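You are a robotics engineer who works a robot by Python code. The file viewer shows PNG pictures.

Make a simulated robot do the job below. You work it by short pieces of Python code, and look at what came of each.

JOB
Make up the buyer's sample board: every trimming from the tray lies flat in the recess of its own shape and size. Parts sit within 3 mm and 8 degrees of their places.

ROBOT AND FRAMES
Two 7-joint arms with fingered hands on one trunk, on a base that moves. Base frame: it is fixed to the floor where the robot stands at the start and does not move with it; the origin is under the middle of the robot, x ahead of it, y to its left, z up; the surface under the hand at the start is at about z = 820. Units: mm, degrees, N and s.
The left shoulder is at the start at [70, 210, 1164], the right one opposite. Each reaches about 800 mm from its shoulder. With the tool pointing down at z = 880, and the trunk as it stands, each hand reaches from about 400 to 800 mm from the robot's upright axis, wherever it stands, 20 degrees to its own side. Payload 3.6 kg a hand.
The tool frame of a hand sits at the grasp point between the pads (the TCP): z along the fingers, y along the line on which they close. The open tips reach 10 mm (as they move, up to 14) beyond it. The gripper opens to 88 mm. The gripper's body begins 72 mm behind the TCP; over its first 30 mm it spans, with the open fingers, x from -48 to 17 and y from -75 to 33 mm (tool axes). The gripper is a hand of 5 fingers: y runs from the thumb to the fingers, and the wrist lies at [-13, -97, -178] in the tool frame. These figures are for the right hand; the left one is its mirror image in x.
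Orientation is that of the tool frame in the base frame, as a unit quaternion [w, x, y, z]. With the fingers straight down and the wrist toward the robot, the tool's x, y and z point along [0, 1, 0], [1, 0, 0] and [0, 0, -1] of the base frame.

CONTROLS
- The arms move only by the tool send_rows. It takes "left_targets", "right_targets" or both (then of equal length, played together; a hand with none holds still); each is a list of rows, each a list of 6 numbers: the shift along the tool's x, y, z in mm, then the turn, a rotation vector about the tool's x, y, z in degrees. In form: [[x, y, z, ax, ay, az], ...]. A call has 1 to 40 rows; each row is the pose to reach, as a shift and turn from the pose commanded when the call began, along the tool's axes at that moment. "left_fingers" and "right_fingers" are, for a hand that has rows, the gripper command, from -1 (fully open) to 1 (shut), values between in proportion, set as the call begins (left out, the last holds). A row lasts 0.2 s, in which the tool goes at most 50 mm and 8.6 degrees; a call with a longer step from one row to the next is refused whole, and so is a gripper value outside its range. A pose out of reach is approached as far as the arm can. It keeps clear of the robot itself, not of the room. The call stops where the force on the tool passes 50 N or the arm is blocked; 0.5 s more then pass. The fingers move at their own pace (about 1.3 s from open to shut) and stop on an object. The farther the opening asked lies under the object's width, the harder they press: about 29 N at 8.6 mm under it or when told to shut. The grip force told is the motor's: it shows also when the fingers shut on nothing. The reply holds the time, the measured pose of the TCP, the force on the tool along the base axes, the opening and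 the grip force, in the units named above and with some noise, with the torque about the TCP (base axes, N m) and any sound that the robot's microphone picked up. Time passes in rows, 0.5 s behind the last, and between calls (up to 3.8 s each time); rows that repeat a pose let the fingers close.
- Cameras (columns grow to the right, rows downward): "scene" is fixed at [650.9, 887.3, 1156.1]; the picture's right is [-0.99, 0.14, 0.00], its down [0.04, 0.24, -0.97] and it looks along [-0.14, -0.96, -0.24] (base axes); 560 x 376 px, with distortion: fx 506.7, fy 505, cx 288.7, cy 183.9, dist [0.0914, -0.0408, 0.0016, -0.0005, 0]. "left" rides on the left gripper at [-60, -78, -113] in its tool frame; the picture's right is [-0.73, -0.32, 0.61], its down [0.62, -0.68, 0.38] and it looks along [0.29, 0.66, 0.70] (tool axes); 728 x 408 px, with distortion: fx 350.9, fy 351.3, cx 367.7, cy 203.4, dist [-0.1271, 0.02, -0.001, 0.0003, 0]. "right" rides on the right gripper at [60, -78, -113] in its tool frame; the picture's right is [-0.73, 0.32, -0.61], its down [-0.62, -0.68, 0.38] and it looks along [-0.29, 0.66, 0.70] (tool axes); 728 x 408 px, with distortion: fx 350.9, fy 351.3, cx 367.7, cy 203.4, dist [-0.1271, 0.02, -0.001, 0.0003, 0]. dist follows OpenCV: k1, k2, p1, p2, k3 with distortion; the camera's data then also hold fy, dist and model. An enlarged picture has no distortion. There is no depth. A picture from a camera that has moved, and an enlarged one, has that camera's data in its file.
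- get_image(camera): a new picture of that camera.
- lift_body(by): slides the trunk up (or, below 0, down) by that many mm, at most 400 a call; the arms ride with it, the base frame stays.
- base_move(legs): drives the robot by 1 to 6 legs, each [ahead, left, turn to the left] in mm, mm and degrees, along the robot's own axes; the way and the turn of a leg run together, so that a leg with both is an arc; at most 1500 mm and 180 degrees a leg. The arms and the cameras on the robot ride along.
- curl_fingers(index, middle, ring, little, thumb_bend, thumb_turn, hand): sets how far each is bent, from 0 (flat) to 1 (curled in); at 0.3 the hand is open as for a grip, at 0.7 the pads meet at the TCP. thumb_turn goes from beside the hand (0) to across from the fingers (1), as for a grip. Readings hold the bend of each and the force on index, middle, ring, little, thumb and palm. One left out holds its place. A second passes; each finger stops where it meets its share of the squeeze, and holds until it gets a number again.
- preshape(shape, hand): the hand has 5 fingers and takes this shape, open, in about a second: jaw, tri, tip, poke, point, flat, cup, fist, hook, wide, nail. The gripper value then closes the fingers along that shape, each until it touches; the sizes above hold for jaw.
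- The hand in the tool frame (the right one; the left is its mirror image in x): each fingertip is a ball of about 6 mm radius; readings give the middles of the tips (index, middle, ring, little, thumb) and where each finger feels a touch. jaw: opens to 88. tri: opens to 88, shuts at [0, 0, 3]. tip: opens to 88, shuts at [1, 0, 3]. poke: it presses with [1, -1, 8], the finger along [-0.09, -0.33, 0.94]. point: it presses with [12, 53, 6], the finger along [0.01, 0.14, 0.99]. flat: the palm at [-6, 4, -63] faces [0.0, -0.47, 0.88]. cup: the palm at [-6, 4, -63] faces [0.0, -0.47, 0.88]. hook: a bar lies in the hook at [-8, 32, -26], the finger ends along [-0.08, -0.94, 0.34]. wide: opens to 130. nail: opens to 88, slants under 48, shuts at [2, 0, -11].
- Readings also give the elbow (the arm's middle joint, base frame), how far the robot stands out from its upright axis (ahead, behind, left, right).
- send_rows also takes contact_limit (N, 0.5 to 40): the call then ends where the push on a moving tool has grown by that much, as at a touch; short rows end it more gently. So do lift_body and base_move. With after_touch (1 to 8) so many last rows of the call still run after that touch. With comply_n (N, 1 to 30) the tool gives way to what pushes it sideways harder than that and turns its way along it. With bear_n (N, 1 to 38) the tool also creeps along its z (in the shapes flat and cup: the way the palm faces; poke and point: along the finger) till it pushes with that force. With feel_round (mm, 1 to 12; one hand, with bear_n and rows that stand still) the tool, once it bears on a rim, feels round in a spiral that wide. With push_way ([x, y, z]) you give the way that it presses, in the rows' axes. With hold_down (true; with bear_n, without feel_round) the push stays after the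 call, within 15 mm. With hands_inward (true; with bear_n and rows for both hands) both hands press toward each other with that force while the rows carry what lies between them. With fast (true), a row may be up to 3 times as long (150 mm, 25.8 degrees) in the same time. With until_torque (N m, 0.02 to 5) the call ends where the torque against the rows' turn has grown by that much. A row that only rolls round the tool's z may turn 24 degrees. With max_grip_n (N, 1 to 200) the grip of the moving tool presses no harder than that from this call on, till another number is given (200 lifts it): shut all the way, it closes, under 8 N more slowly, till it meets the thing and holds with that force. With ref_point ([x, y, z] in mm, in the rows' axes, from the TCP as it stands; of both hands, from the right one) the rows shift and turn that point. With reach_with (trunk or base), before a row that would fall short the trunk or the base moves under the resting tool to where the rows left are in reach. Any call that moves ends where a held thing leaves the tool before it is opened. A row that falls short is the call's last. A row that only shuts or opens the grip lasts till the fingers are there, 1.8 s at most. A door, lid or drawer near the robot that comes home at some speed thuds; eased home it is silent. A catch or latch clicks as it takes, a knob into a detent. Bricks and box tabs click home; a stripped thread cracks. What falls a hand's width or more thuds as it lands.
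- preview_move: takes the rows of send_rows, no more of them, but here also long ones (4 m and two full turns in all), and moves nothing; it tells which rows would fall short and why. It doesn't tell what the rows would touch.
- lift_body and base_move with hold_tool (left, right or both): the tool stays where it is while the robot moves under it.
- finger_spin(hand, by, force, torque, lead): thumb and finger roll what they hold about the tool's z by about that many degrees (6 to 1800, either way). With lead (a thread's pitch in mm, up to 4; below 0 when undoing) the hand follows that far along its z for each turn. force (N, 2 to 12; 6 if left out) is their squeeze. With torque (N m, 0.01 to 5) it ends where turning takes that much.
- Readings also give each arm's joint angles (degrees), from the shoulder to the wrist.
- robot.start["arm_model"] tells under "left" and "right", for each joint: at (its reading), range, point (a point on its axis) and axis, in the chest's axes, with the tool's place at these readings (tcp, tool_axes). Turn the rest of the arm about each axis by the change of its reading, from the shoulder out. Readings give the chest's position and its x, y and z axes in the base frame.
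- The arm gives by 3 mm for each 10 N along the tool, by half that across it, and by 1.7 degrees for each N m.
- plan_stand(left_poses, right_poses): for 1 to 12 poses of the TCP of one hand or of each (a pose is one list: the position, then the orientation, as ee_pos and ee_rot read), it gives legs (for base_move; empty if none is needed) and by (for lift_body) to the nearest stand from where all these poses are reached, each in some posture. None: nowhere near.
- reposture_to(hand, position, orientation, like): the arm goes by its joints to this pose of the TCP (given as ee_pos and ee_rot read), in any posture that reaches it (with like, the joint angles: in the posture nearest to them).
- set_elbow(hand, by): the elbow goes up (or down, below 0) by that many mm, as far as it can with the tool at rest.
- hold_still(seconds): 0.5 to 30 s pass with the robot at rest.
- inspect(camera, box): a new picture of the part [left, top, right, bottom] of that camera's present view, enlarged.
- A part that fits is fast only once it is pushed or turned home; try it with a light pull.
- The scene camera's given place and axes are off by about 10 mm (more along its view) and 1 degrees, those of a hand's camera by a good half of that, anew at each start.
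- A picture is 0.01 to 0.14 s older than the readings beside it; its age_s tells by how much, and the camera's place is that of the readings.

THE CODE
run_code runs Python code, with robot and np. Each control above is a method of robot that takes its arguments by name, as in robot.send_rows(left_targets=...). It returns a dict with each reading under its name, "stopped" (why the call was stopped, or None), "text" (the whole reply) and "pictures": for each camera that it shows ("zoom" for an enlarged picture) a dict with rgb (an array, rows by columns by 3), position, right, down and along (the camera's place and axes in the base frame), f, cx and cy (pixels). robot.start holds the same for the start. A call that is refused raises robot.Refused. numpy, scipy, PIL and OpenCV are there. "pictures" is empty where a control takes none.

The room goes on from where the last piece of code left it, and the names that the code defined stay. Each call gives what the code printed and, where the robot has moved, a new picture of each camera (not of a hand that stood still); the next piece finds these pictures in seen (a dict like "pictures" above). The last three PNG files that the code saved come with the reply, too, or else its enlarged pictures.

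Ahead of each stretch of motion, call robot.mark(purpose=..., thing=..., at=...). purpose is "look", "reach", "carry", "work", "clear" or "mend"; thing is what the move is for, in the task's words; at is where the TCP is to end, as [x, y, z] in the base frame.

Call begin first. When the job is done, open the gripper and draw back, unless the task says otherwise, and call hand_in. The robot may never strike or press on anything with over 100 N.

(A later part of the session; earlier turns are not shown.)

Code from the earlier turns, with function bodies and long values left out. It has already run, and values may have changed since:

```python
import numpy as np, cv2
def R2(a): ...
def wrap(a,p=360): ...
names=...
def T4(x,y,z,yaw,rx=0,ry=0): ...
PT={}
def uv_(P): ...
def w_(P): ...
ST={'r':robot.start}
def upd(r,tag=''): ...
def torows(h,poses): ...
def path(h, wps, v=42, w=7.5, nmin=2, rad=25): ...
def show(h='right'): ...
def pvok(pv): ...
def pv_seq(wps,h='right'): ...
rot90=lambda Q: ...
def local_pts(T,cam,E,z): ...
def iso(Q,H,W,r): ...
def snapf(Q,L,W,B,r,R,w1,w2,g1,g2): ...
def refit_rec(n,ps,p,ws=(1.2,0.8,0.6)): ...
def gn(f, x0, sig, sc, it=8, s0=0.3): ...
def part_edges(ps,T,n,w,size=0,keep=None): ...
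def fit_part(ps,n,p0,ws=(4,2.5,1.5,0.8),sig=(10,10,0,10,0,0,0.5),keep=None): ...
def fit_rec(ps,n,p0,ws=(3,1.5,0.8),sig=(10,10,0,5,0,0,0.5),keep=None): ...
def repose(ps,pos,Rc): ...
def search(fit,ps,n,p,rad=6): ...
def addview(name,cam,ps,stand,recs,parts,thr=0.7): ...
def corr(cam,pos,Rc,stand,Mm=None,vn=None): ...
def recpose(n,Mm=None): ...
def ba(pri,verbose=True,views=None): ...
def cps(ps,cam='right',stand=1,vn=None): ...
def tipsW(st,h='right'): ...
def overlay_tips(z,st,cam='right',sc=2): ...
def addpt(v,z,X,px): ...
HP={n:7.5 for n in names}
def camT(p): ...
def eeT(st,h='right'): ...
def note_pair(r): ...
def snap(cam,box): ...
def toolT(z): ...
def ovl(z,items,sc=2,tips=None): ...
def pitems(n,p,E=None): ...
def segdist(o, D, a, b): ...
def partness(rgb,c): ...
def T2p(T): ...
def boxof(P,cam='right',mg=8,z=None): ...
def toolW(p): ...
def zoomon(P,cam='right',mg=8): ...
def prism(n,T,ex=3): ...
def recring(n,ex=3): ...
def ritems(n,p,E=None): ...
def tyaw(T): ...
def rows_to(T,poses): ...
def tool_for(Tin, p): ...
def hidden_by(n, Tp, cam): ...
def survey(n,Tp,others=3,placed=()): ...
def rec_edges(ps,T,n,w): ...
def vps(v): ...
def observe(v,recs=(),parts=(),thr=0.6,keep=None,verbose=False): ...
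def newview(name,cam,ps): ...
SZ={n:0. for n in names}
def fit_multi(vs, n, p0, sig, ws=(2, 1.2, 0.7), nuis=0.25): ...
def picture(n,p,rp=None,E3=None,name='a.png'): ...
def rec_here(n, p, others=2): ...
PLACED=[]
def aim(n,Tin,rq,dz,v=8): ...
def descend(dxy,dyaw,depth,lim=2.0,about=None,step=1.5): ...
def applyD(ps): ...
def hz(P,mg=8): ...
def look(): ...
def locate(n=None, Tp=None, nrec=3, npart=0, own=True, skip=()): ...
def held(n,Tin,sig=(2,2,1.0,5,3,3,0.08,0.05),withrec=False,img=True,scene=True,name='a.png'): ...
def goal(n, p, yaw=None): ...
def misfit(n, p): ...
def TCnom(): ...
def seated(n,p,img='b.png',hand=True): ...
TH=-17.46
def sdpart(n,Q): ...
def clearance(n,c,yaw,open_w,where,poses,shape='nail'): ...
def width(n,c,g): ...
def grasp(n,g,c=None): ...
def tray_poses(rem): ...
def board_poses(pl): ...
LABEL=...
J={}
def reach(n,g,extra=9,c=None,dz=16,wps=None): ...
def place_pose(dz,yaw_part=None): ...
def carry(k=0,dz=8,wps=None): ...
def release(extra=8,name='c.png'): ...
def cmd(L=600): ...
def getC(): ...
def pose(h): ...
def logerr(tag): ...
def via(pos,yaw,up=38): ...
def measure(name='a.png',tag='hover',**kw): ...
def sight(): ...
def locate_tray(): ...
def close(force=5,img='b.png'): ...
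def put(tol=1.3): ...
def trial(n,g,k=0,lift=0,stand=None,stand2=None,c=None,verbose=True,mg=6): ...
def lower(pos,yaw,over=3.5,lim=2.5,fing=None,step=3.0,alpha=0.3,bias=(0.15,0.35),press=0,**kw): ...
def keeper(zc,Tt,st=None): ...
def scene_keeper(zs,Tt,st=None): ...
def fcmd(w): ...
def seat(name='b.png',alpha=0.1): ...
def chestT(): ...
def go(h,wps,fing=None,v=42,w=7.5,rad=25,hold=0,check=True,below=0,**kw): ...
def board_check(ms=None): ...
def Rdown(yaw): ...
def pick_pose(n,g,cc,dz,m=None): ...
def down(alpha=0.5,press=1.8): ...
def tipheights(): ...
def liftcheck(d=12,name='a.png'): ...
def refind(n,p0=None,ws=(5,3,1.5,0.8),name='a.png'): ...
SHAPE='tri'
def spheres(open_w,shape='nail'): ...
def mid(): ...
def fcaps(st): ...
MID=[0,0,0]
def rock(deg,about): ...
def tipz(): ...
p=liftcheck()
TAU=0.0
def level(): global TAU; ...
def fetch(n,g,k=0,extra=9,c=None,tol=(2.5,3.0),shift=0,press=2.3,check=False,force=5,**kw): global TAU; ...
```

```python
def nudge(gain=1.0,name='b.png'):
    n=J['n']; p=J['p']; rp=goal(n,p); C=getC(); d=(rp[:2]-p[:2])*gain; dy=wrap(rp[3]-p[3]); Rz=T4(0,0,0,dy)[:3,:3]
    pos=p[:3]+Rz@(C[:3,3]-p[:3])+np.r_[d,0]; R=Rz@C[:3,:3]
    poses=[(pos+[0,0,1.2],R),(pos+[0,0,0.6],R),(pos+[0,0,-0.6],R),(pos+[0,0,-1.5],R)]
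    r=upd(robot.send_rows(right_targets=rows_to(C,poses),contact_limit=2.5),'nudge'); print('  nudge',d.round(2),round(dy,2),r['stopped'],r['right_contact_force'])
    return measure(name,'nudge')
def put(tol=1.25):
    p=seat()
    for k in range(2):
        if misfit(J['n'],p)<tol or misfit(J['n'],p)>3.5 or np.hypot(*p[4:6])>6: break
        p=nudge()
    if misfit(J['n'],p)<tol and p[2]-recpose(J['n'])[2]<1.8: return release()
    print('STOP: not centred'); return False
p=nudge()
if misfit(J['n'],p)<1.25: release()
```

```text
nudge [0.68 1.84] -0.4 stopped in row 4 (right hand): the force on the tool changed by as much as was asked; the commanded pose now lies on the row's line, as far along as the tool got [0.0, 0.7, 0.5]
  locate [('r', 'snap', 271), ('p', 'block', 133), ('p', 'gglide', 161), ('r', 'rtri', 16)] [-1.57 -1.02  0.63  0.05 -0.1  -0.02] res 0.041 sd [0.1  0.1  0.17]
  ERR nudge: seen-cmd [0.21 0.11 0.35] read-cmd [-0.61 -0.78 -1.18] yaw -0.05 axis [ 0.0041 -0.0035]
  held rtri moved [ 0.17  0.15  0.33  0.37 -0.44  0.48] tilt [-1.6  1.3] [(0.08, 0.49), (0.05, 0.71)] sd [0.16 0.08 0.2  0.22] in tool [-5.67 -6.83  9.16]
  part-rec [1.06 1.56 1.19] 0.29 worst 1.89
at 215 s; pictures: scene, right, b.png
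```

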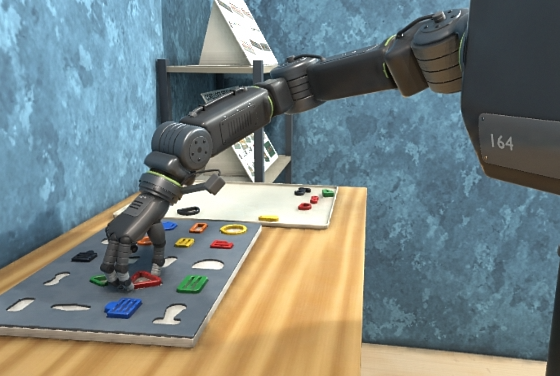

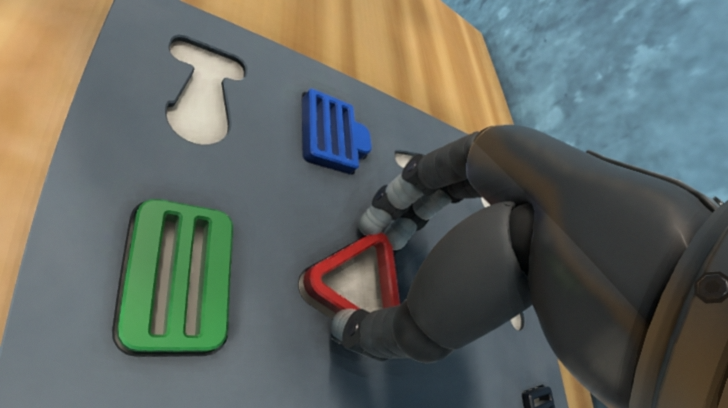

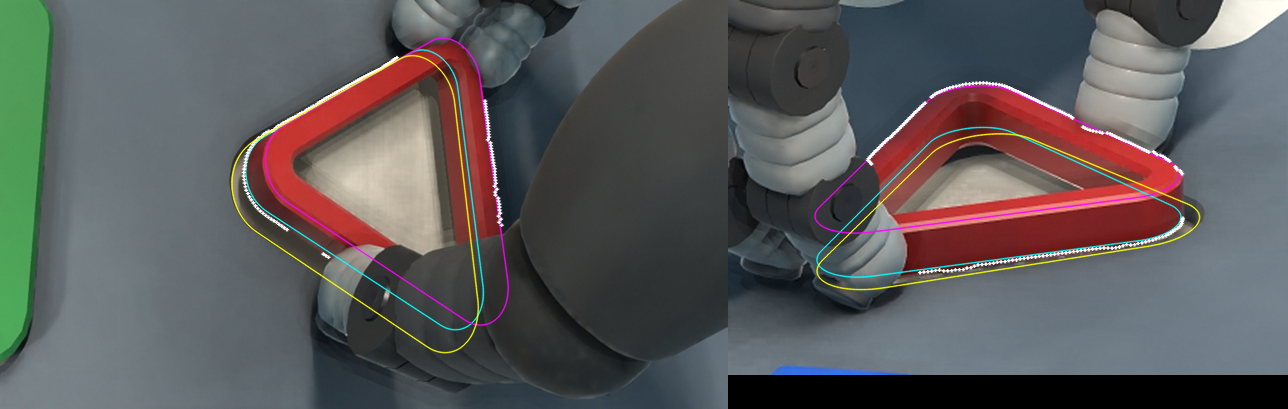

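```python
p=nudge(0.55)
print(p, misfit(J['n'],p))
```

```text
nudge [-0.58 -0.86] -0.29 stopped in row 4 (right hand): the force on the tool changed by as much as was asked; the commanded pose now lies on the row's line, as far along as the tool got [-0.1, 0.6, 2.2]
  locate [('r', 'snap', 271), ('p', 'gglide', 160), ('p', 'block', 131), ('r', 'rtri', 35)] [ 0.07 -0.3   0.6  -0.01 -0.2  -0.02] res 0.055 sd [0.1  0.1  0.17]
  ERR nudge: seen-cmd [ 0.41 -0.8   1.08] read-cmd [-1.12 -1.04  0.17] yaw 0.24 axis [ 0.004  -0.0026]
  held rtri moved [-0.23  0.01 -0.83 -0.75  0.59 -0.72] tilt [-1.   0.5] [(0.05, 0.56), (0.03, 0.7)] sd [0.15 0.06 0.2  0.2 ] in tool [-5.51 -7.    9.99]
  part-rec [ 0.34 -0.77  0.64] -0.45 worst 0.82
[753.26111924 155.94071631 838.94062546 102.0882396   -1.02887585   0.51902949   0.34581146   7.19543484] 0.8204326339694923
at 217 s; pictures: scene, b.png
```

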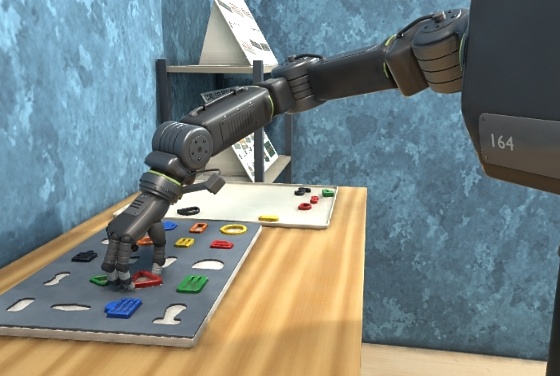

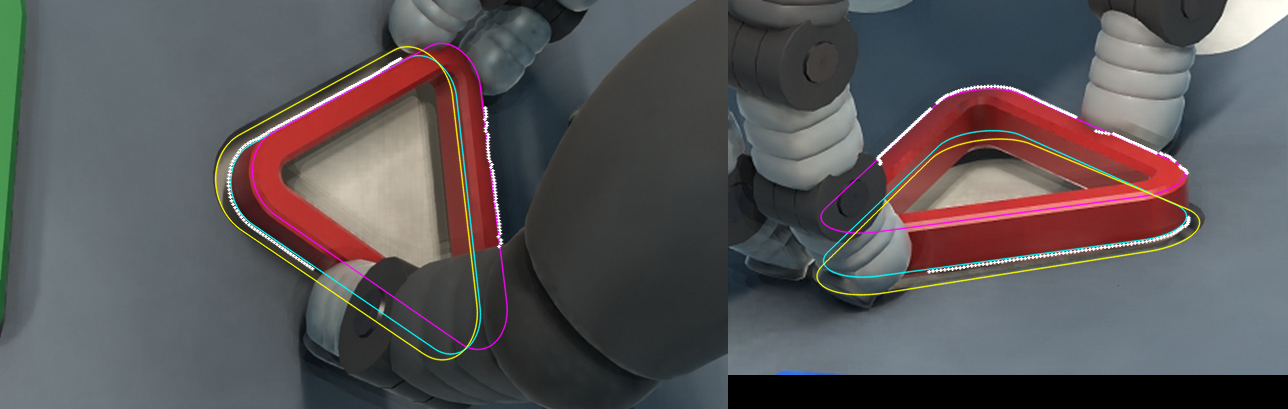

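```python
release()
print(PLACED)
import inspect as _i
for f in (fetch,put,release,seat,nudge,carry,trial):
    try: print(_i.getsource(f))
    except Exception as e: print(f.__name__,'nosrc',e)
```

```text
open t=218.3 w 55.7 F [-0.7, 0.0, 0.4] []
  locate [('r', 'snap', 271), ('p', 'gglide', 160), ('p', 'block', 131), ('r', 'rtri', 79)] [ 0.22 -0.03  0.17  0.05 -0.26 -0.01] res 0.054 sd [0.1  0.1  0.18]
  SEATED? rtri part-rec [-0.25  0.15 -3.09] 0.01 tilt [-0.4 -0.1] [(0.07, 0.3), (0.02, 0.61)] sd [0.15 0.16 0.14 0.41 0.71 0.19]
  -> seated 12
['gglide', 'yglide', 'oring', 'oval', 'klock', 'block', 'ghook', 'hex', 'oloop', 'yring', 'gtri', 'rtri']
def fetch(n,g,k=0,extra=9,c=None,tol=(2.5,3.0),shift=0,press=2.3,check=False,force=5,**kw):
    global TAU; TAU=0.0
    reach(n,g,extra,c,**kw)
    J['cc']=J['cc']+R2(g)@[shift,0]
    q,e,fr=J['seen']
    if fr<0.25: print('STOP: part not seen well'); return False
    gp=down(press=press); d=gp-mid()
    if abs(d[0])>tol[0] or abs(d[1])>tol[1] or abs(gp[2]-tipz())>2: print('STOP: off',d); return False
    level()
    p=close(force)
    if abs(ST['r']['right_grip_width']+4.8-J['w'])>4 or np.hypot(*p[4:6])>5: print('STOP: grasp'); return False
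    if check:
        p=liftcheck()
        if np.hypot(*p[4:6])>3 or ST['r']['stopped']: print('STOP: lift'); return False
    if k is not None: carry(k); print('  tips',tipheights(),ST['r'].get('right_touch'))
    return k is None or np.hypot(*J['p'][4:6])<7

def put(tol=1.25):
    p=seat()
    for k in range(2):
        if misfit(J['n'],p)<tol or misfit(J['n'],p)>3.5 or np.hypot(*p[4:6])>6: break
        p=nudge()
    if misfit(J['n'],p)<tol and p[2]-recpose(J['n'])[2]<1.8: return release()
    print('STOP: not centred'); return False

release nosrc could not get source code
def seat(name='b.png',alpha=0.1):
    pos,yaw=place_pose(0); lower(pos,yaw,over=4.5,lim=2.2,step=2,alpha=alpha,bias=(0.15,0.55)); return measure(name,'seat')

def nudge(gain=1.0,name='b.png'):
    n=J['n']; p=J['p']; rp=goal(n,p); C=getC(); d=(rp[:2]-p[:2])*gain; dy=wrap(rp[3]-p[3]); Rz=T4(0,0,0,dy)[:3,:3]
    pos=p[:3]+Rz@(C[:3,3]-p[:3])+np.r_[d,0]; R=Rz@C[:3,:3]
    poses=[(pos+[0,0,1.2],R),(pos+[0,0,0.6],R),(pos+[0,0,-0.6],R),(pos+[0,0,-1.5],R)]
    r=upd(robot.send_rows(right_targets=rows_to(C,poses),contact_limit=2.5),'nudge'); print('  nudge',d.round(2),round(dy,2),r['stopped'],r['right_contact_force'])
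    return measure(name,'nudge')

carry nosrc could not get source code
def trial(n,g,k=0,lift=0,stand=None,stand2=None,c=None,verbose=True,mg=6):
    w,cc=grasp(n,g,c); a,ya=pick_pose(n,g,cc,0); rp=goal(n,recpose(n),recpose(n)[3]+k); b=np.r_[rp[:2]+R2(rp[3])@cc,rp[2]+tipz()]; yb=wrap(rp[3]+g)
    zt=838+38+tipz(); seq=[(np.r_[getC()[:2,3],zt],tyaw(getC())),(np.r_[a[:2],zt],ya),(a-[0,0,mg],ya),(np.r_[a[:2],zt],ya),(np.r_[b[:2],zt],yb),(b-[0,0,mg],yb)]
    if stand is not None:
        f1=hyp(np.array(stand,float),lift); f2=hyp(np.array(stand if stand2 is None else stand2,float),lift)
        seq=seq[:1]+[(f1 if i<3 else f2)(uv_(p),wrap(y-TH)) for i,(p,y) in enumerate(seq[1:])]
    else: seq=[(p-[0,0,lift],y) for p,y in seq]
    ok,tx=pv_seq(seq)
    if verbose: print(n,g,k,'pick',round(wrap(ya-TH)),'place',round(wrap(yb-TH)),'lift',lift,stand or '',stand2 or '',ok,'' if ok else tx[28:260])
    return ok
at 218 s; pictures: scene, right, c.png
```

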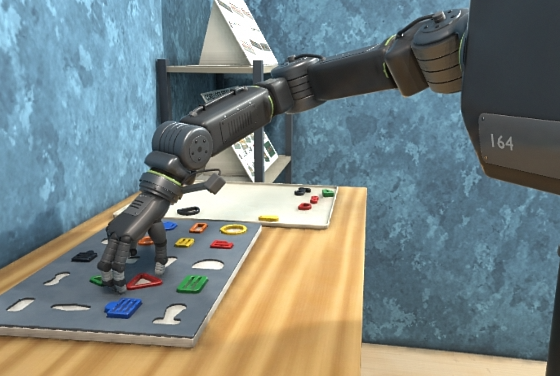

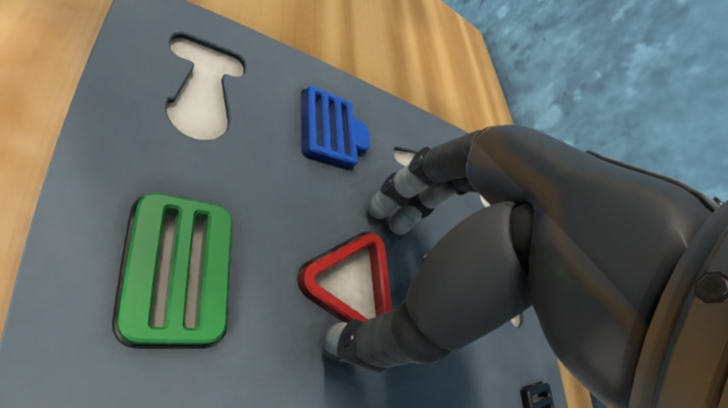

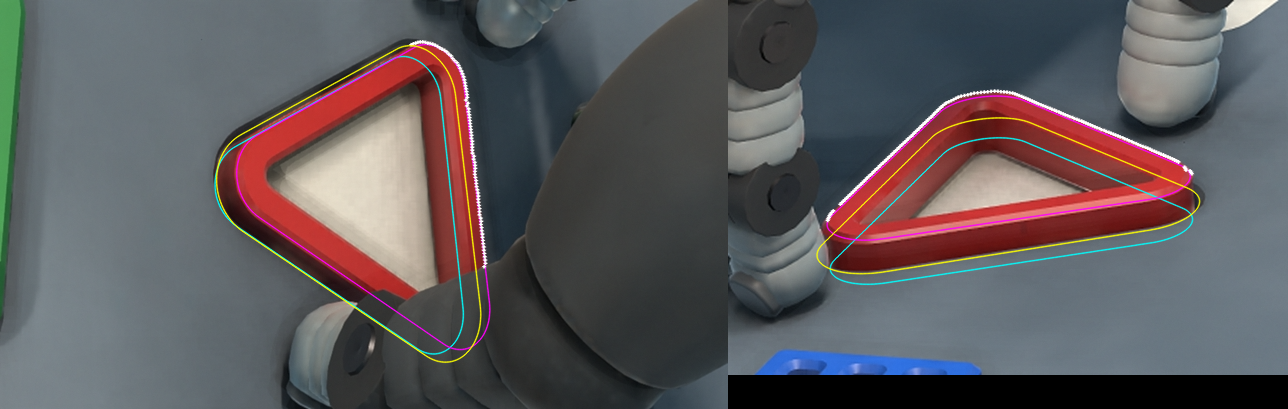

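```python
import types
print(SHAPE,MID,ST['r']['right_joint_angles'] if 'right_joint_angles' in ST['r'] else [k for k in ST['r']])
for n,g in (('blackD',90),('blackD',270),('blackD',0),('blackD',180)):
    print(n,g,grasp(n,g)); trial(n,g)
for n in ('blackD','snap','dumb','pull','trap','redD','bloop','toggle'):
    print(n,PT[n].round(1),'rec',uv_(recpose(n)[:2]).round(0),round(wrap(recpose(n)[3]-TH)), SZ[n],HP[n])
```

```text
tri [0, 0, 0] ['stopped', 'text', 'time_s', 'left_ee_pos', 'left_ee_rot', 'left_contact_force', 'left_moment', 'left_grip_width', 'left_grip_force', 'left_shape', 'left_bend', 'left_finger forces', 'left_fingertips', 'left_joint angles', 'left_elbow', 'right_ee_pos', 'right_ee_rot', 'right_contact_force', 'right_moment', 'right_grip_width', 'right_grip_force', 'right_shape', 'right_bend', 'right_finger forces', 'right_fingertips', 'right_joint angles', 'right_elbow', 'trunk travel left (down, up)', 'robot x, y, heading', 'stands out', 'chest position', 'chest axes', 'pictures', 'arm_model', "left joints allow a turn about the tool's z of", "right joints allow a turn about the tool's z of", 'right_touch', 'stopped in row 6 (right hand)', 'left_mean force', 'right_mean force', 'stopped in row 5 (right hand)', 'stopped in row 7 (right hand)', 'stopped in row 8 (right hand)', 'stopped in row 9 (right hand)', 'a touch in row 6; it went on from row 8', 'a touch in row 8; it went on from row 10', 'a touch in row 9; it went on from row 10', 'stopped in row 10 (right hand)', 'right hand out of reach, approached as far as the arm can', 'a touch in row 8; it went on from row 12', 'stopped in row 2 (right hand)', 'a touch in row 8; it went on from row 11', 'a touch in row 10; it went on from row 12', 'stopped in row 4 (right hand)']
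blackD 90 (np.float64(35.69999999999729), array([-0., -0.]))
blackD 90 0 pick -45 place 90 lift 0   True 
blackD 270 (np.float64(35.69999999999729), array([0., 0.]))
blackD 270 0 pick 135 place -90 lift 0   False  row 2, 3, 4, 5, 7, 8 (row 2: joint 3, 6 at its end (1 is at the shoulder); short by 121.0 mm and 24.0 degrees; another posture of the arm reaches the last pose; with reach_with the robot looks for a place from which the rows are in
blackD 0 (np.float64(45.89999999999671), array([-0.,  0.]))
blackD 0 0 pick -135 place 0 lift 0   False  row 3, 4, 5, 6, 7 (row 3: joint 3, 6 at its end (1 is at the shoulder); short by 42.0 mm and 21.0 degrees; another posture of the arm reaches the last pose; with reach_with the robot looks for a place from which the rows are in rea
blackD 180 (np.float64(45.89999999999671), array([ 0., -0.]))
blackD 180 0 pick 45 place -180 lift 0   True 
blackD [ 695.9 -216.6  824.  -152.8    0.     0.     0. ] rec [596. 300.] 0 0.3 7.2
snap [ 422.7 -342.2  824.   145.1    0.     0.     0. ] rec [596. 460.] 0 0.3 8.2
dumb [ 406.3 -265.5  824.   -17.7    0.     0.     0. ] rec [799. 380.] 0 0.3 7.2
pull [ 532.5 -138.8  824.  -104.6    0.     0.     0. ] rec [664. 300.] 0 0.3 7.2
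trap [ 364.1 -314.   824.   -82.     0.     0.     0. ] rec [732. 300.] 0 0.3 11.1
redD [ 438.6 -212.1  824.   149.9    0.     0.     0. ] rec [799. 220.] 0 0.3 7.2
bloop [ 815.2 -254.3  824.    34.8    0.     0.     0. ] rec [799. 460.] 0 0.3 7.2
toggle [ 736.3 -458.6  824.    42.2    0.     0.     0. ] rec [732. 460.] 0 0.3 12
at 218 s; pictures: scene
```

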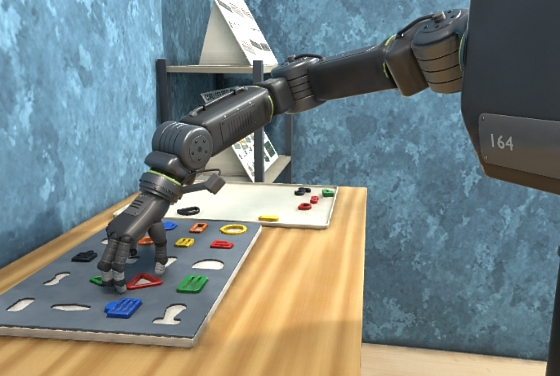

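```python
ok=fetch('blackD',90,k=None); print(ok)
```

```text
room (np.float64(21.48704565470748), 'rim') (np.float64(18.217188362347223), 'gglide')
t=223.0 right pos [ 696.  -216.6  849.7] yaw -62.83 z-axis [-0.0012  0.0001] F [0.0, 0.0, 1.0] w 52.8 gf 0.0 q [46.6, 96.9, -77.7, 88.1, 52.7, -54.2, 94.8] stop None
  locate [('p', 'blackD', 226), ('p', 'bloop', 187)] [-0.49  0.78  0.41  0.04  0.02  0.05] res 0.054 sd [0.09 0.14 0.18]
  ERR over part: seen-cmd [1.29 0.99 1.19] read-cmd [0.44 0.42 0.87] yaw -0.03 axis [-0.0019  0.0028]
  part seen [ 0.04 -0.01  0.    0.19] 0.04 0.8
  to go [ -1.35  -0.94 -16.72] 0.2
  lower t=226.0 stop=None/12 asked [ -1.11  -0.95 -15.53] F [0.3, -0.6, 3.9] ff [1.0, 0.8, 0.0, 0.0, 3.0, 0.0] w 46.3 tips [[7.2, 29.3, 2.1], [0.4, -29.2, 3.3]]
  locate [('p', 'blackD', 153), ('p', 'bloop', 187)] [ 2.14  1.5  -0.7   0.02  0.    0.01] res 0.043 sd [0.11 0.2  0.26]
  ERR down: seen-cmd [0.89 2.1  2.17] read-cmd [0.56 1.07 2.35] yaw -0.19 axis [0.0015 0.0038]
  grasp point in tool [-0.12  1.21  9.91] tips mid [ 0.2 -0.5  2.9] tip heights [7.8 6.7]
  close t=227.2 w 32.6 gf 5.6 ff [4.6, 2.7, 0.0, 0.1, 4.4, 0.0] tips [[7.3, 19.9, 3.7], [0.3, -25.3, 2.3]] touch [[8.8, 19.5, 5.4], [-8.0, 16.7, 5.1], None, None, [1.4, -20.9, 2.1]]
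  held blackD moved [-0.48  3.27  0.41 -3.77  0.15 -0.65] tilt [ 0.1 -0.6] [(0.05, 0.29), (0.09, 0.47)] sd [0.13 0.2  0.25 0.8 ] in tool [ 0.49 -1.92  9.49]
True
at 227 s; pictures: scene, right, s.png, b.png
```

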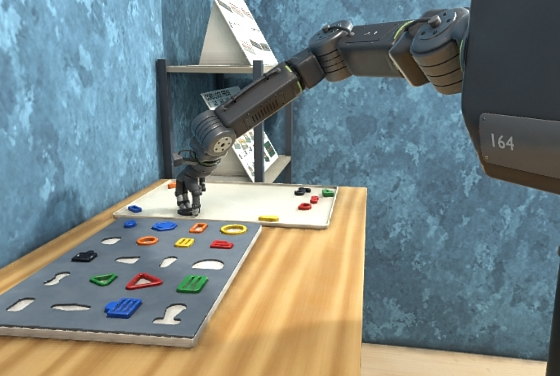

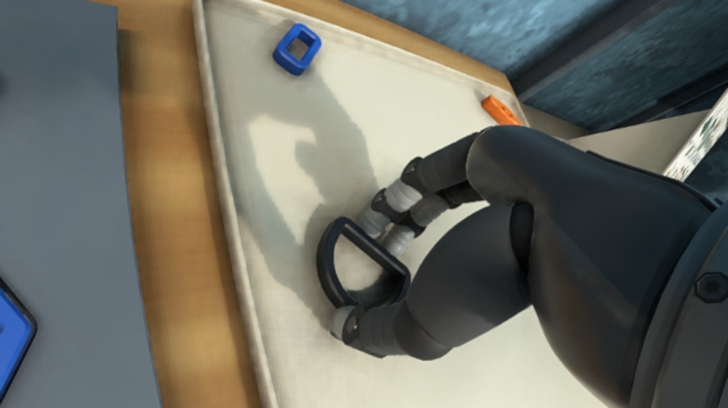

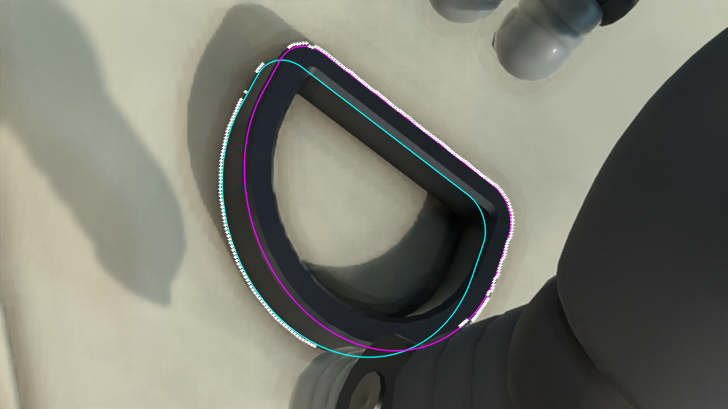

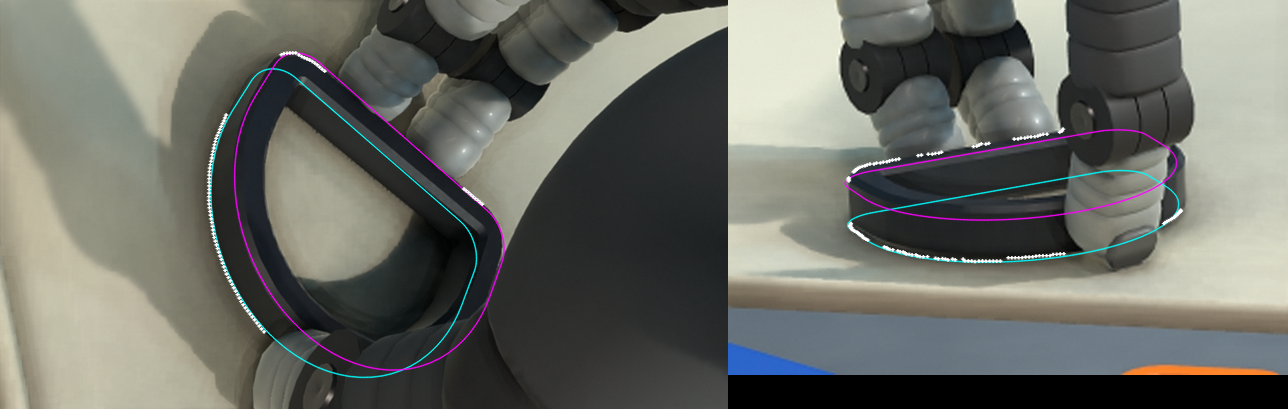

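```python
robot.mark(purpose='carry',thing=LABEL['blackD'],at=[float(x) for x in recpose('blackD')[:3]+[0,0,10]])
p=liftcheck()
if np.hypot(*p[4:6])<3 and not ST['r']['stopped']:
    carry(0); print('  tips',tipheights(),ST['r'].get('right_touch'))
```

```text
lift t=228.1 stop None w 32.3 ff [2.7, 2.3, 0.0, 0.0, 5.0, 0.1] tips [[6.8, 20.9, 2.7], [0.3, -25.3, 2.3]] touch [[6.8, 15.9, 2.5], [-7.3, 16.1, 2.7], None, None, [1.2, -20.0, 2.5]]
  held moved [ 0.3  -0.71 -0.43  1.44 -0.2   2.41] tilt [-0.1  1.7] [(0.05, 0.34), (0.07, 0.43)] sd [0.11 0.31 0.41 0.65 0.21 0.39]
t=232.8 right pos [659.2 108.6 855.9] yaw 74.63 z-axis [-0.0001  0.0003] F [-0.4, -0.3, 0.3] w 31.3 gf 5.1 q [41.2, 89.4, -65.0, 108.4, 114.7, -41.4, -56.8] stop None
  locate [('r', 'snap', 261), ('p', 'gglide', 44), ('r', 'blackD', 73)] [-1.31 -1.66 -0.18 -0.03  0.01 -0.  ] res 0.037 sd [0.12 0.15 0.25]
  ERR hover: seen-cmd [0.75 0.99 1.96] read-cmd [-0.37  1.72  1.42] yaw -0.20 axis [-0.0022  0.001 ]
  held blackD moved [-0.12 -0.77  0.28 -0.34 -0.76 -3.72] tilt [-0.7 -2. ] [(0.02, 0.3), (0.06, 0.36)] sd [0.13 0.14 0.2  0.52] in tool [ 0.35 -1.92  9.64]
  part-rec [0.7  0.48 9.9 ] -0.55 worst 0.83
  tips [[-7.6, 20.7, 6.5], [1.3, -23.4, 7.0]] [[7.9, 15.9, 3.9], [-8.0, 15.5, 3.0], None, None, [-0.2, -21.2, 3.7]]
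at 233 s; pictures: scene, right, a.png
```

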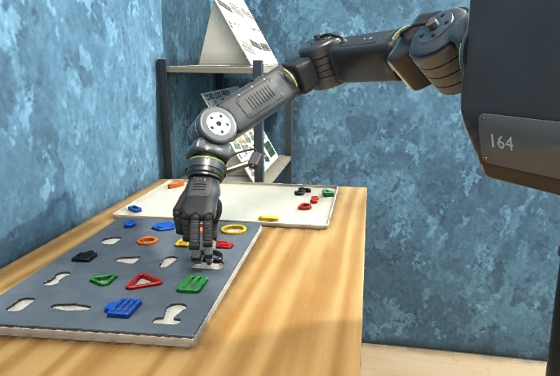

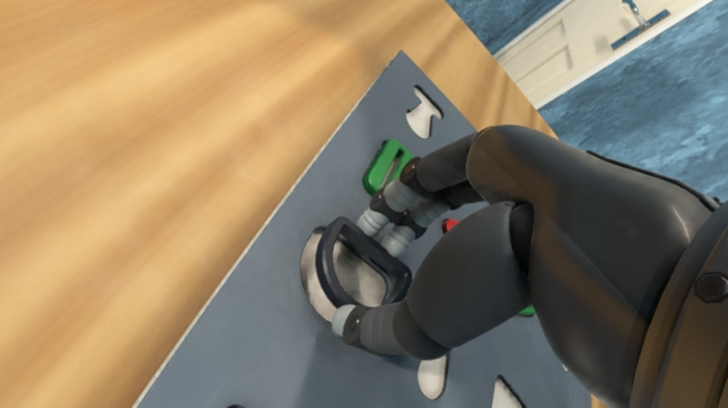

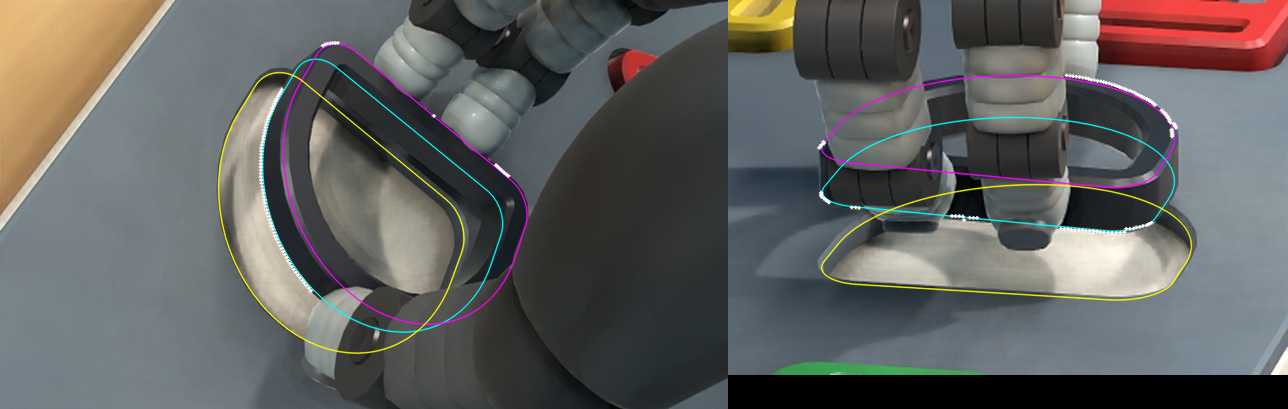

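```python
def put(tol=1.25,gain=0.6):
    p=seat()
    for k in range(2):
        if misfit(J['n'],p)<tol or misfit(J['n'],p)>3.5 or np.hypot(*p[4:6])>6: break
        p=nudge(gain)
    if misfit(J['n'],p)<tol and p[2]-recpose(J['n'])[2]<1.8: return release()
    print('STOP: not centred'); return False
put()
```

```text
lower t=234.7 stop=stopped in row 7 (/8 asked [-0.22 -0.12 -7.95] F [0.3, -0.8, 0.2] ff [2.6, 2.2, 0.0, 0.0, 5.0, 0.1] w 32.2 tips [[8.6, 21.2, 2.7], [0.8, -24.1, 4.3]]
  locate [('r', 'snap', 259), ('r', 'blackD', 37)] [-0.84 -2.16  0.48  0.03 -0.02  0.  ] res 0.035 sd [0.2  0.3  0.33]
  ERR seat: seen-cmd [-0.12  0.82  1.8 ] read-cmd [-0.38  1.13  0.12] yaw -0.22 axis [-0.0027 -0.0003]
  held blackD moved [-0.16  0.78 -0.75 -1.72  0.31  1.07] tilt [-0.4 -0.9] [(0.03, 0.23), (0.05, 0.44)] sd [0.14 0.14 0.21 0.56] in tool [ 0.7  -1.21 10.38]
  part-rec [-0.6   0.25  1.2 ] -1.78 worst 0.66
  open t=236.2 w 43.5 F [-0.4, -0.3, -0.5] []
  locate [('r', 'snap', 257), ('r', 'blackD', 3)] [ 0.19 -1.44  0.12  0.03 -0.03  0.01] res 0.028 sd [0.35 0.42 0.41]
  SEATED? blackD part-rec [-0.64  0.57 -3.29] -1.4 tilt [-0.7 -1.6] [(0.05, 0.29), (0.05, 0.16)] sd [0.26 0.16 0.15 0.77 0.83 0.87]
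  -> seated 13
at 236 s; pictures: scene, right, b.png, c.png
```

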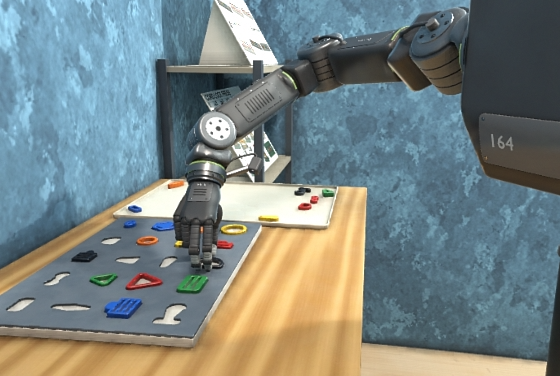

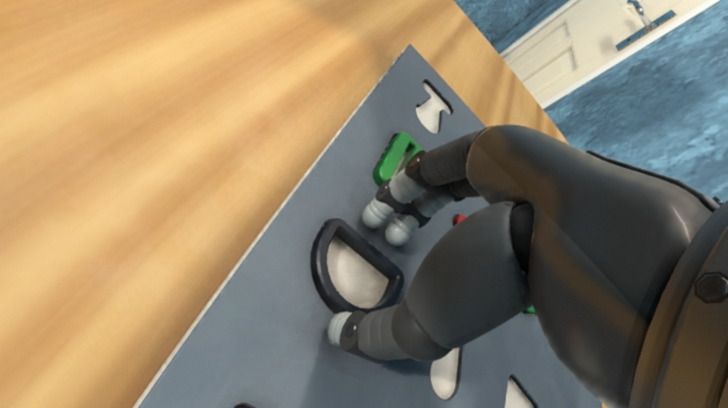

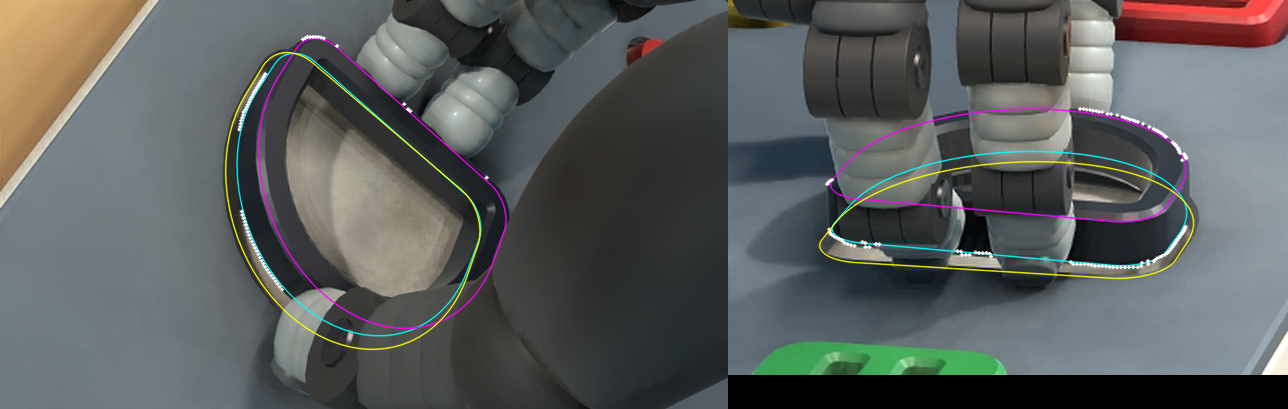

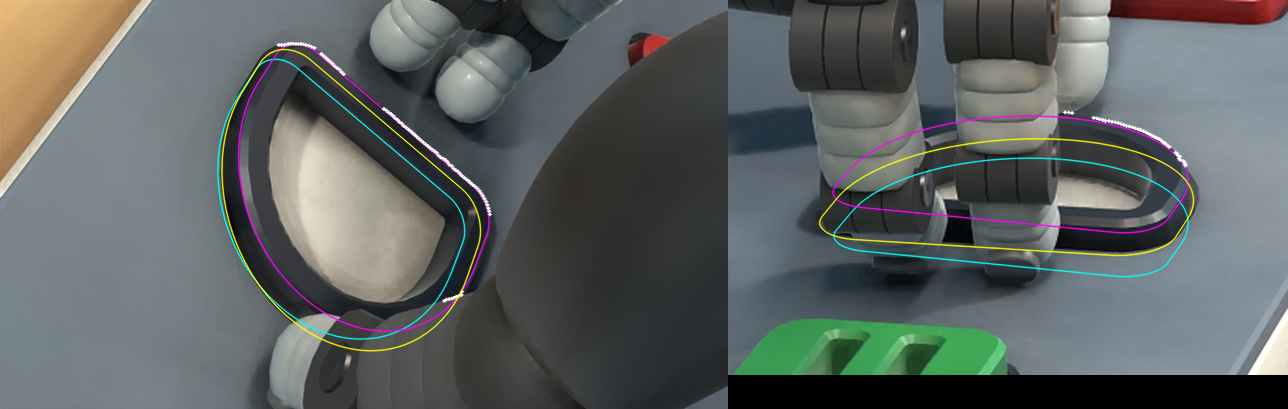

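```python
print(ST['r']['right_joint angles'])
for n,g in (('snap',90),('snap',270),('snap',0),('snap',180)):
    print(n,g,grasp(n,g)); trial(n,g)
w,cc=grasp('snap',90); a,ya=pick_pose('snap',90,cc,16)
print(via(a,ya))
print(getC()[:3,3],tyaw(getC()))
import dis
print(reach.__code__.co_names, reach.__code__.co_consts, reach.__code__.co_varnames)
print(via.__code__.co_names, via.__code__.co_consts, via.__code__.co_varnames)
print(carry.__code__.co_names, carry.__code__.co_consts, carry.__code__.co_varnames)
```

```text
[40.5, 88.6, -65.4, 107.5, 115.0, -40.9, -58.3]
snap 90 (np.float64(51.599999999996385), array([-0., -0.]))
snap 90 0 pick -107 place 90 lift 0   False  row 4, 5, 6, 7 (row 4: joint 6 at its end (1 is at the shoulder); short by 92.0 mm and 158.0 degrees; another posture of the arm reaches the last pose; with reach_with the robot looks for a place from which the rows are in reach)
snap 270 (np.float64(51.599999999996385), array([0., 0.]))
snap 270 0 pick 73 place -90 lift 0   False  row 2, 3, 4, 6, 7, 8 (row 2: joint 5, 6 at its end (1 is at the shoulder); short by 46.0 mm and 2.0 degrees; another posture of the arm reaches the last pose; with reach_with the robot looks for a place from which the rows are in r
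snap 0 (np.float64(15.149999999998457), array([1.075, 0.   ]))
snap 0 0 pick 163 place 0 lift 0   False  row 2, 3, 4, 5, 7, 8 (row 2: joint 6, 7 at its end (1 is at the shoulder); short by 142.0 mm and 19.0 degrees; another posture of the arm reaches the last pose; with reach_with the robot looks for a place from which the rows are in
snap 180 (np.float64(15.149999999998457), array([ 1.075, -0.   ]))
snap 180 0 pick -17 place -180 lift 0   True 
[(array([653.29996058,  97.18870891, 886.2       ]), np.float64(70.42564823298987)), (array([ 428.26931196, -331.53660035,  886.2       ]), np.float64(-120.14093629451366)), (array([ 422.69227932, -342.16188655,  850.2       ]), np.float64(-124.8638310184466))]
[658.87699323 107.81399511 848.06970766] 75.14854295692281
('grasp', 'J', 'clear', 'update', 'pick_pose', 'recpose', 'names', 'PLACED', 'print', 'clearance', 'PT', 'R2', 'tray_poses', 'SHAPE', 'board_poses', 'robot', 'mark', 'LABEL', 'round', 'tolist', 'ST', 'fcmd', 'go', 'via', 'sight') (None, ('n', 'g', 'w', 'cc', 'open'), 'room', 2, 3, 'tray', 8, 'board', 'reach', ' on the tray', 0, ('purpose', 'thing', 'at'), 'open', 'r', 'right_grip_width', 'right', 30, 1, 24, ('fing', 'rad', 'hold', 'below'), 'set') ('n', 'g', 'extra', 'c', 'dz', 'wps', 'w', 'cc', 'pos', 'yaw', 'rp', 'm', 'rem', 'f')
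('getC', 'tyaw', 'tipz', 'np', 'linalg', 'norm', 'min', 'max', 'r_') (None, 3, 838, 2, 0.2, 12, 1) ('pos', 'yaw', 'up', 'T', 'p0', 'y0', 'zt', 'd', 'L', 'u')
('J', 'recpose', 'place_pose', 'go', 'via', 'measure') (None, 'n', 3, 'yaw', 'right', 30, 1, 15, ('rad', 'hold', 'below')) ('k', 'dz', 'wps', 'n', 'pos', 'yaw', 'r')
at 236 s; pictures: scene
```

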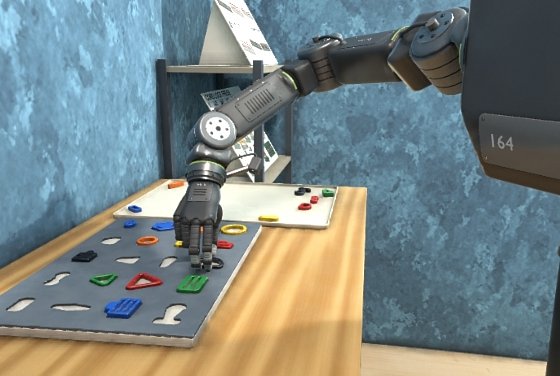

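```python
w,cc=grasp('snap',90); a,ya=pick_pose('snap',90,cc,0); C=getC(); p0=C[:3,3]; y0=tyaw(C); zt=886.2
rp=recpose('snap'); b=np.r_[rp[:2],rp[2]+tipz()]; yb=wrap(rp[3]+90)
print(uv_(p0),uv_(a),uv_(b),y0,ya,yb)
def midp(p,q,s,du): 
    m=uv_(p[:2])*(1-s)+uv_(q[:2])*s; return np.r_[w_(m+[du,0])[:2],zt]
for du in (0,40,80,120):
  for sy in (0.3,0.5,0.7):
    go_=[(np.r_[p0[:2],zt],y0),(midp(p0,a,0.5,du),y0+(ya-y0)*sy),(np.r_[a[:2],zt],ya),(a-[0,0,6],ya)]
    ok,tx=pv_seq(go_)
    res=[]
    if ok:
      for du2 in (0,60,120):
        for sy2 in (0.3,0.5,0.7):
          bk=[(np.r_[a[:2],zt],ya),(midp(a,b,0.5,du2),ya+(yb-ya)*sy2),(np.r_[b[:2],zt],yb),(b-[0,0,6],yb)]
          res.append((du2,sy2,int(pv_seq(go_+bk)[0])))
    print(du,sy,ok,tx[28:120] if not ok else res)
```

```text
[596.1718223  300.53603451 848.06970766] [ 505.87965059 -199.57279053  834.2       ] [595.77387365 459.60681764 848.49966409] 75.14854295692281 -124.8638310184466 72.54278559983229
0 0.3 False  row 4, 5 (row 4: joint 6 at its end (1 is at the shoulder); short by 73.0 mm and 166.0 degr
0 0.5 False  row 5, 6 (row 5: joint 6 at its end (1 is at the shoulder); short by 69.0 mm and 168.0 degr
0 0.7 False  row 4 (row 4: joint 6 at its end (1 is at the shoulder); short by 120.0 mm and 142.0 degree
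40 0.3 False  row 4, 5 (row 4: joint 6 at its end (1 is at the shoulder); short by 77.0 mm and 168.0 degr
40 0.5 False  row 5, 6 (row 5: joint 6 at its end (1 is at the shoulder); short by 74.0 mm and 169.0 degr
40 0.7 False  row 4, 5 (row 4: joint 6 at its end (1 is at the shoulder); short by 130.0 mm and 147.0 deg
80 0.3 False  row 4, 5 (row 4: joint 6 at its end (1 is at the shoulder); short by 82.0 mm and 170.0 degr
80 0.5 False  row 5, 6 (row 5: joint 6 at its end (1 is at the shoulder); short by 78.0 mm and 172.0 degr
80 0.7 False  row 4, 5 (row 4: joint 6 at its end (1 is at the shoulder); short by 144.0 mm and 153.0 deg
120 0.3 False  row 4, 5 (row 4: joint 6 at its end (1 is at the shoulder); short by 89.0 mm and 172.0 degr
120 0.5 False  row 5, 6 (row 5: joint 6 at its end (1 is at the shoulder); short by 84.0 mm and 174.0 degr
120 0.7 False  row 4, 5 (row 4: joint 6 at its end (1 is at the shoulder); short by 159.0 mm and 158.0 deg
at 236 s; pictures: scene
```

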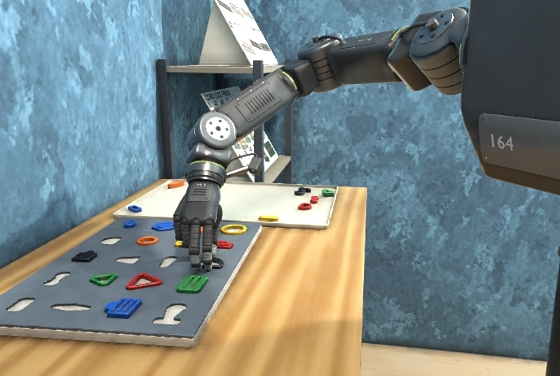

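```python
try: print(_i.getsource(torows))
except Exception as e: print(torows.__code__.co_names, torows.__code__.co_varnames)
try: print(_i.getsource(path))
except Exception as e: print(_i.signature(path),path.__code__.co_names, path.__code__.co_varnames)
_torows0=torows
def torows(h,poses):
    rows=[list(r) for r in _torows0(h,poses)]; prev=np.zeros(3)
    for r in rows:
        v=np.array(r[3:],float); a=np.linalg.norm(v)
        if a>1e-6:
            c=[v*(a+360*k)/a for k in (-1,0,1)]; v=min(c,key=lambda x:np.linalg.norm(x-prev))
        r[3:]=[float(x) for x in v]; prev=v
    return rows
trial('snap',90)
```

```text
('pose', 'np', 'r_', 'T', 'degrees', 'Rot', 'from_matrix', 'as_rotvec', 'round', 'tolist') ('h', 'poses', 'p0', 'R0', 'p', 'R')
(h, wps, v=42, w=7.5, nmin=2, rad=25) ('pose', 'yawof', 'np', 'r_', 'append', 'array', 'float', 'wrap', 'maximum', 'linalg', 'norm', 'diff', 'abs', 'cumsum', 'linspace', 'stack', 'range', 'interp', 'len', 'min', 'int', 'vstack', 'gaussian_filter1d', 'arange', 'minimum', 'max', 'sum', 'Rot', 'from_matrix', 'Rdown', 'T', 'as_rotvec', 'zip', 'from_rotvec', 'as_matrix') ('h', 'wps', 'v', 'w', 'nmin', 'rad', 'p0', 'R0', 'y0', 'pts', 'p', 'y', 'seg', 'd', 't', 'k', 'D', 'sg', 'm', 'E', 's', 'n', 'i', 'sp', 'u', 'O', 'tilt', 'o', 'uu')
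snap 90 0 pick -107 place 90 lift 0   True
at 236 s; pictures: scene
```

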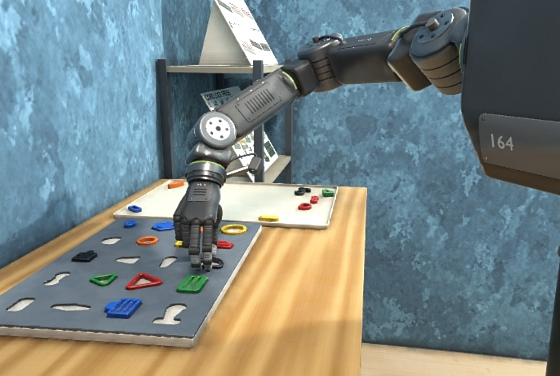

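```python
def via2(pos,yaw,du=0):
    W=via(pos,yaw); m=((W[0][0]+W[1][0])/2+np.r_[w_(np.array([du,0.]))[:2],0],(W[0][1]+W[1][1])/2)
    return [W[0],m]+W[1:]
w,cc=grasp('snap',90); a,ya=pick_pose('snap',90,cc,16)
P=path('right',via2(a,ya),42,7.5,rad=30); rows=torows('right',P)
print(len(rows)); print(np.array(rows)[::3].round(1))
pv=robot.preview_move(right_targets=rows); print(pv['text'][:300])
print(clearance('snap',PT['snap'][:2],wrap(PT['snap'][3]+90),w+9,'tray',tray_poses() if callable(tray_poses) else tray_poses,SHAPE))
```

```text
29
[[   1.1   -4.9  -15.3   -0.    -0.     2. ]
 [  12.6  -55.2  -38.1   -0.    -0.    22.3]
 [  25.3 -110.8  -38.1   -0.    -0.    44.7]
 [  38.  -166.5  -38.1   -0.    -0.    67.2]
 [  50.6 -222.1  -38.1   -0.    -0.    89.7]
 [  63.3 -277.8  -38.1   -0.    -0.   112.1]
 [  76.  -333.4  -38.1   -0.     0.   134.6]
 [  88.7 -389.1  -38.1   -0.     0.   157.1]
 [ 101.4 -444.8  -38.1   -0.     0.   179.5]
 [ 112.  -491.3  -14.5   -0.     0.   198.3]]
every row is in reach
right fingertips at the last pose, as now bent (base frame): [[414.0, -369.0, 847.0], [400.0, -360.0, 847.0], [408.0, -326.0, 898.0], [401.0, -318.0, 903.0], [439.0, -318.0, 847.0]]
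Traceback (most recent call last):
  File "code98", line 8, in <module>
    print(clearance('snap',PT['snap'][:2],wrap(PT['snap'][3]+90),w+9,'tray',tray_poses() if callable(tray_poses) else tray_poses,SHAPE))
                                                                            ~~~~~~~~~~^^
TypeError: tray_poses() missing 1 required positional argument: 'rem'
at 236 s; pictures: scene
```

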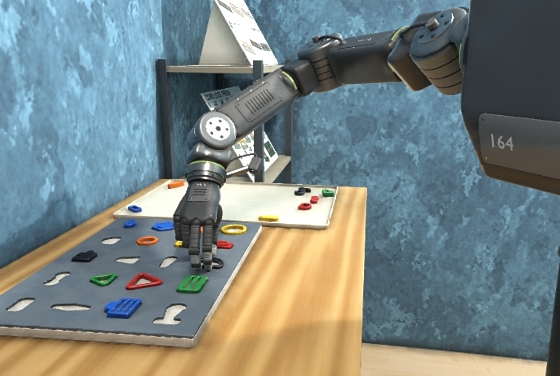

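```python
def room(n,g,c=None,extra=9,shape=None):
    w,cc=grasp(n,g,c); rem=[m for m in names if m not in PLACED and m!=n]; p=PT[n]; rp=recpose(n)
    return (clearance(n,p[:2]+R2(p[3])@cc,wrap(p[3]+g),w+extra,'tray',tray_poses(rem),shape or SHAPE), clearance(n,rp[:2]+R2(rp[3])@cc,wrap(rp[3]+g),w+8,'board',board_poses(PLACED) if board_poses.__code__.co_argcount else board_poses(),shape or SHAPE))
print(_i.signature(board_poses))
print(room('snap',90))
z=robot.inspect(camera='scene',box=[280,175,350,222])
```

```text
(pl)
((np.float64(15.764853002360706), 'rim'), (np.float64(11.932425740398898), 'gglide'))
at 236 s; pictures: 1281_zoom.png
```

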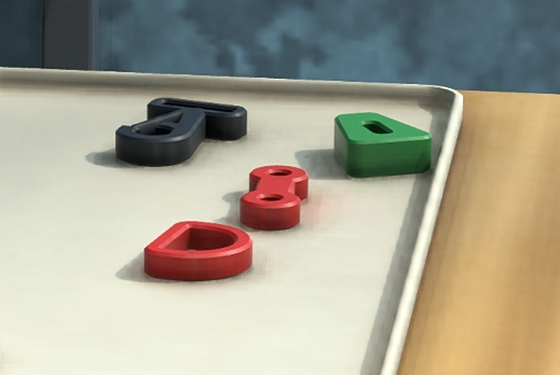

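```python
ok=fetch('snap',90,k=None,wps=via2); print(ok)
```

```text
room (np.float64(15.764853002360706), 'rim') (np.float64(11.932425740398898), 'gglide')
PREVIEW: 30 right hand would fall short: row 31, 32, 33 (row 31: joint 3, 6 at its end (1 is at the shoulder); short by 5.0 mm and 195.0 degrees; another posture of the arm reaches the last pose; with reach_with the robot looks for a place from which the rows are in reach)
Traceback (most recent call last):
  File "code100", line 1, in <module>
    ok=fetch('snap',90,k=None,wps=via2); print(ok)
  File "code85", line 12, in fetch
    reach(n,g,extra,c,**kw)
    ~~~~~^^^^^^^^^^^^^^^^^^
  File "code73", line 8, in go
    if not pvok(pv): print('PREVIEW:',len(rows),pv['text'].split('\n')[0]); raise RuntimeError('preview')
                                                                            ^^^^^^^^^^^^^^^^^^^^^^^^^^^^^
RuntimeError: preview
at 236 s; pictures: scene
```

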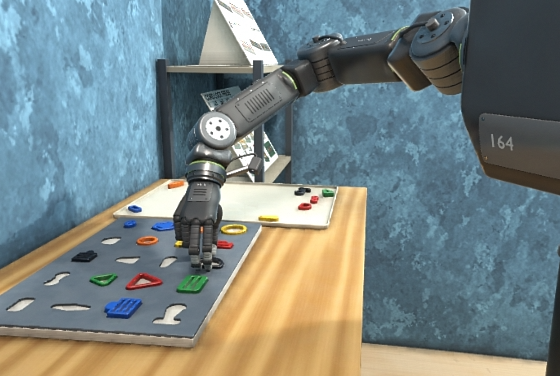

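```python
def go(h,wps,fing=None,v=42,w=7.5,rad=25,hold=0,check=True,below=0,**kw):
    P=list(path(h,wps,v,w,rad=rad)); P+=[P[-1]]*hold; rows=torows(h,P)
    a={h+'_targets':rows}
    if check:
        ex=[(np.array(wps[-1][0])-[0,0,below*u],Rdown(wps[-1][1])) for u in (0.35,0.7,1)] if below else []
        pv=robot.preview_move(**{h+'_targets':torows(h,P+ex)})
        if not pvok(pv): print('PREVIEW:',len(rows),pv['text'].split('\n')[0]); raise RuntimeError('preview')
    if fing is not None: a[h+'_fingers']=fing
    r=upd(robot.send_rows(**a,**kw),'go'); show(h)
    for l in r['text'].split('\n'):
        if 'out of reach' in l or 'sound' in l or 'left the' in l: print('  !!',l)
    if r['stopped']: raise RuntimeError(r['stopped'])
    return r
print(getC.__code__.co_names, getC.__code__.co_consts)
ok=fetch('snap',90,k=None,wps=via2); print(ok)
```

```text
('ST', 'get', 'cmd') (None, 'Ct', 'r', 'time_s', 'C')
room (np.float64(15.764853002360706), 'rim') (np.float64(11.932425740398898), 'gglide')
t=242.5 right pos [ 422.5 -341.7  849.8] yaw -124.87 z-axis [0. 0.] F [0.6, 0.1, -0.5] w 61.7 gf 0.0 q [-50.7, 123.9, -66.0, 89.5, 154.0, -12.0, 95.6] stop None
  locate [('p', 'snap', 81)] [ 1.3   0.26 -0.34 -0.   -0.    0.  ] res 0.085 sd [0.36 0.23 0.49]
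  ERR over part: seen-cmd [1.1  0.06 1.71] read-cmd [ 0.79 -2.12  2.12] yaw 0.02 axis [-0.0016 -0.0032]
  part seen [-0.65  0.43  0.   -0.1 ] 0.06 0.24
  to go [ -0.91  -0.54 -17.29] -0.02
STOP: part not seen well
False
at 243 s; pictures: scene, right, s.png
```

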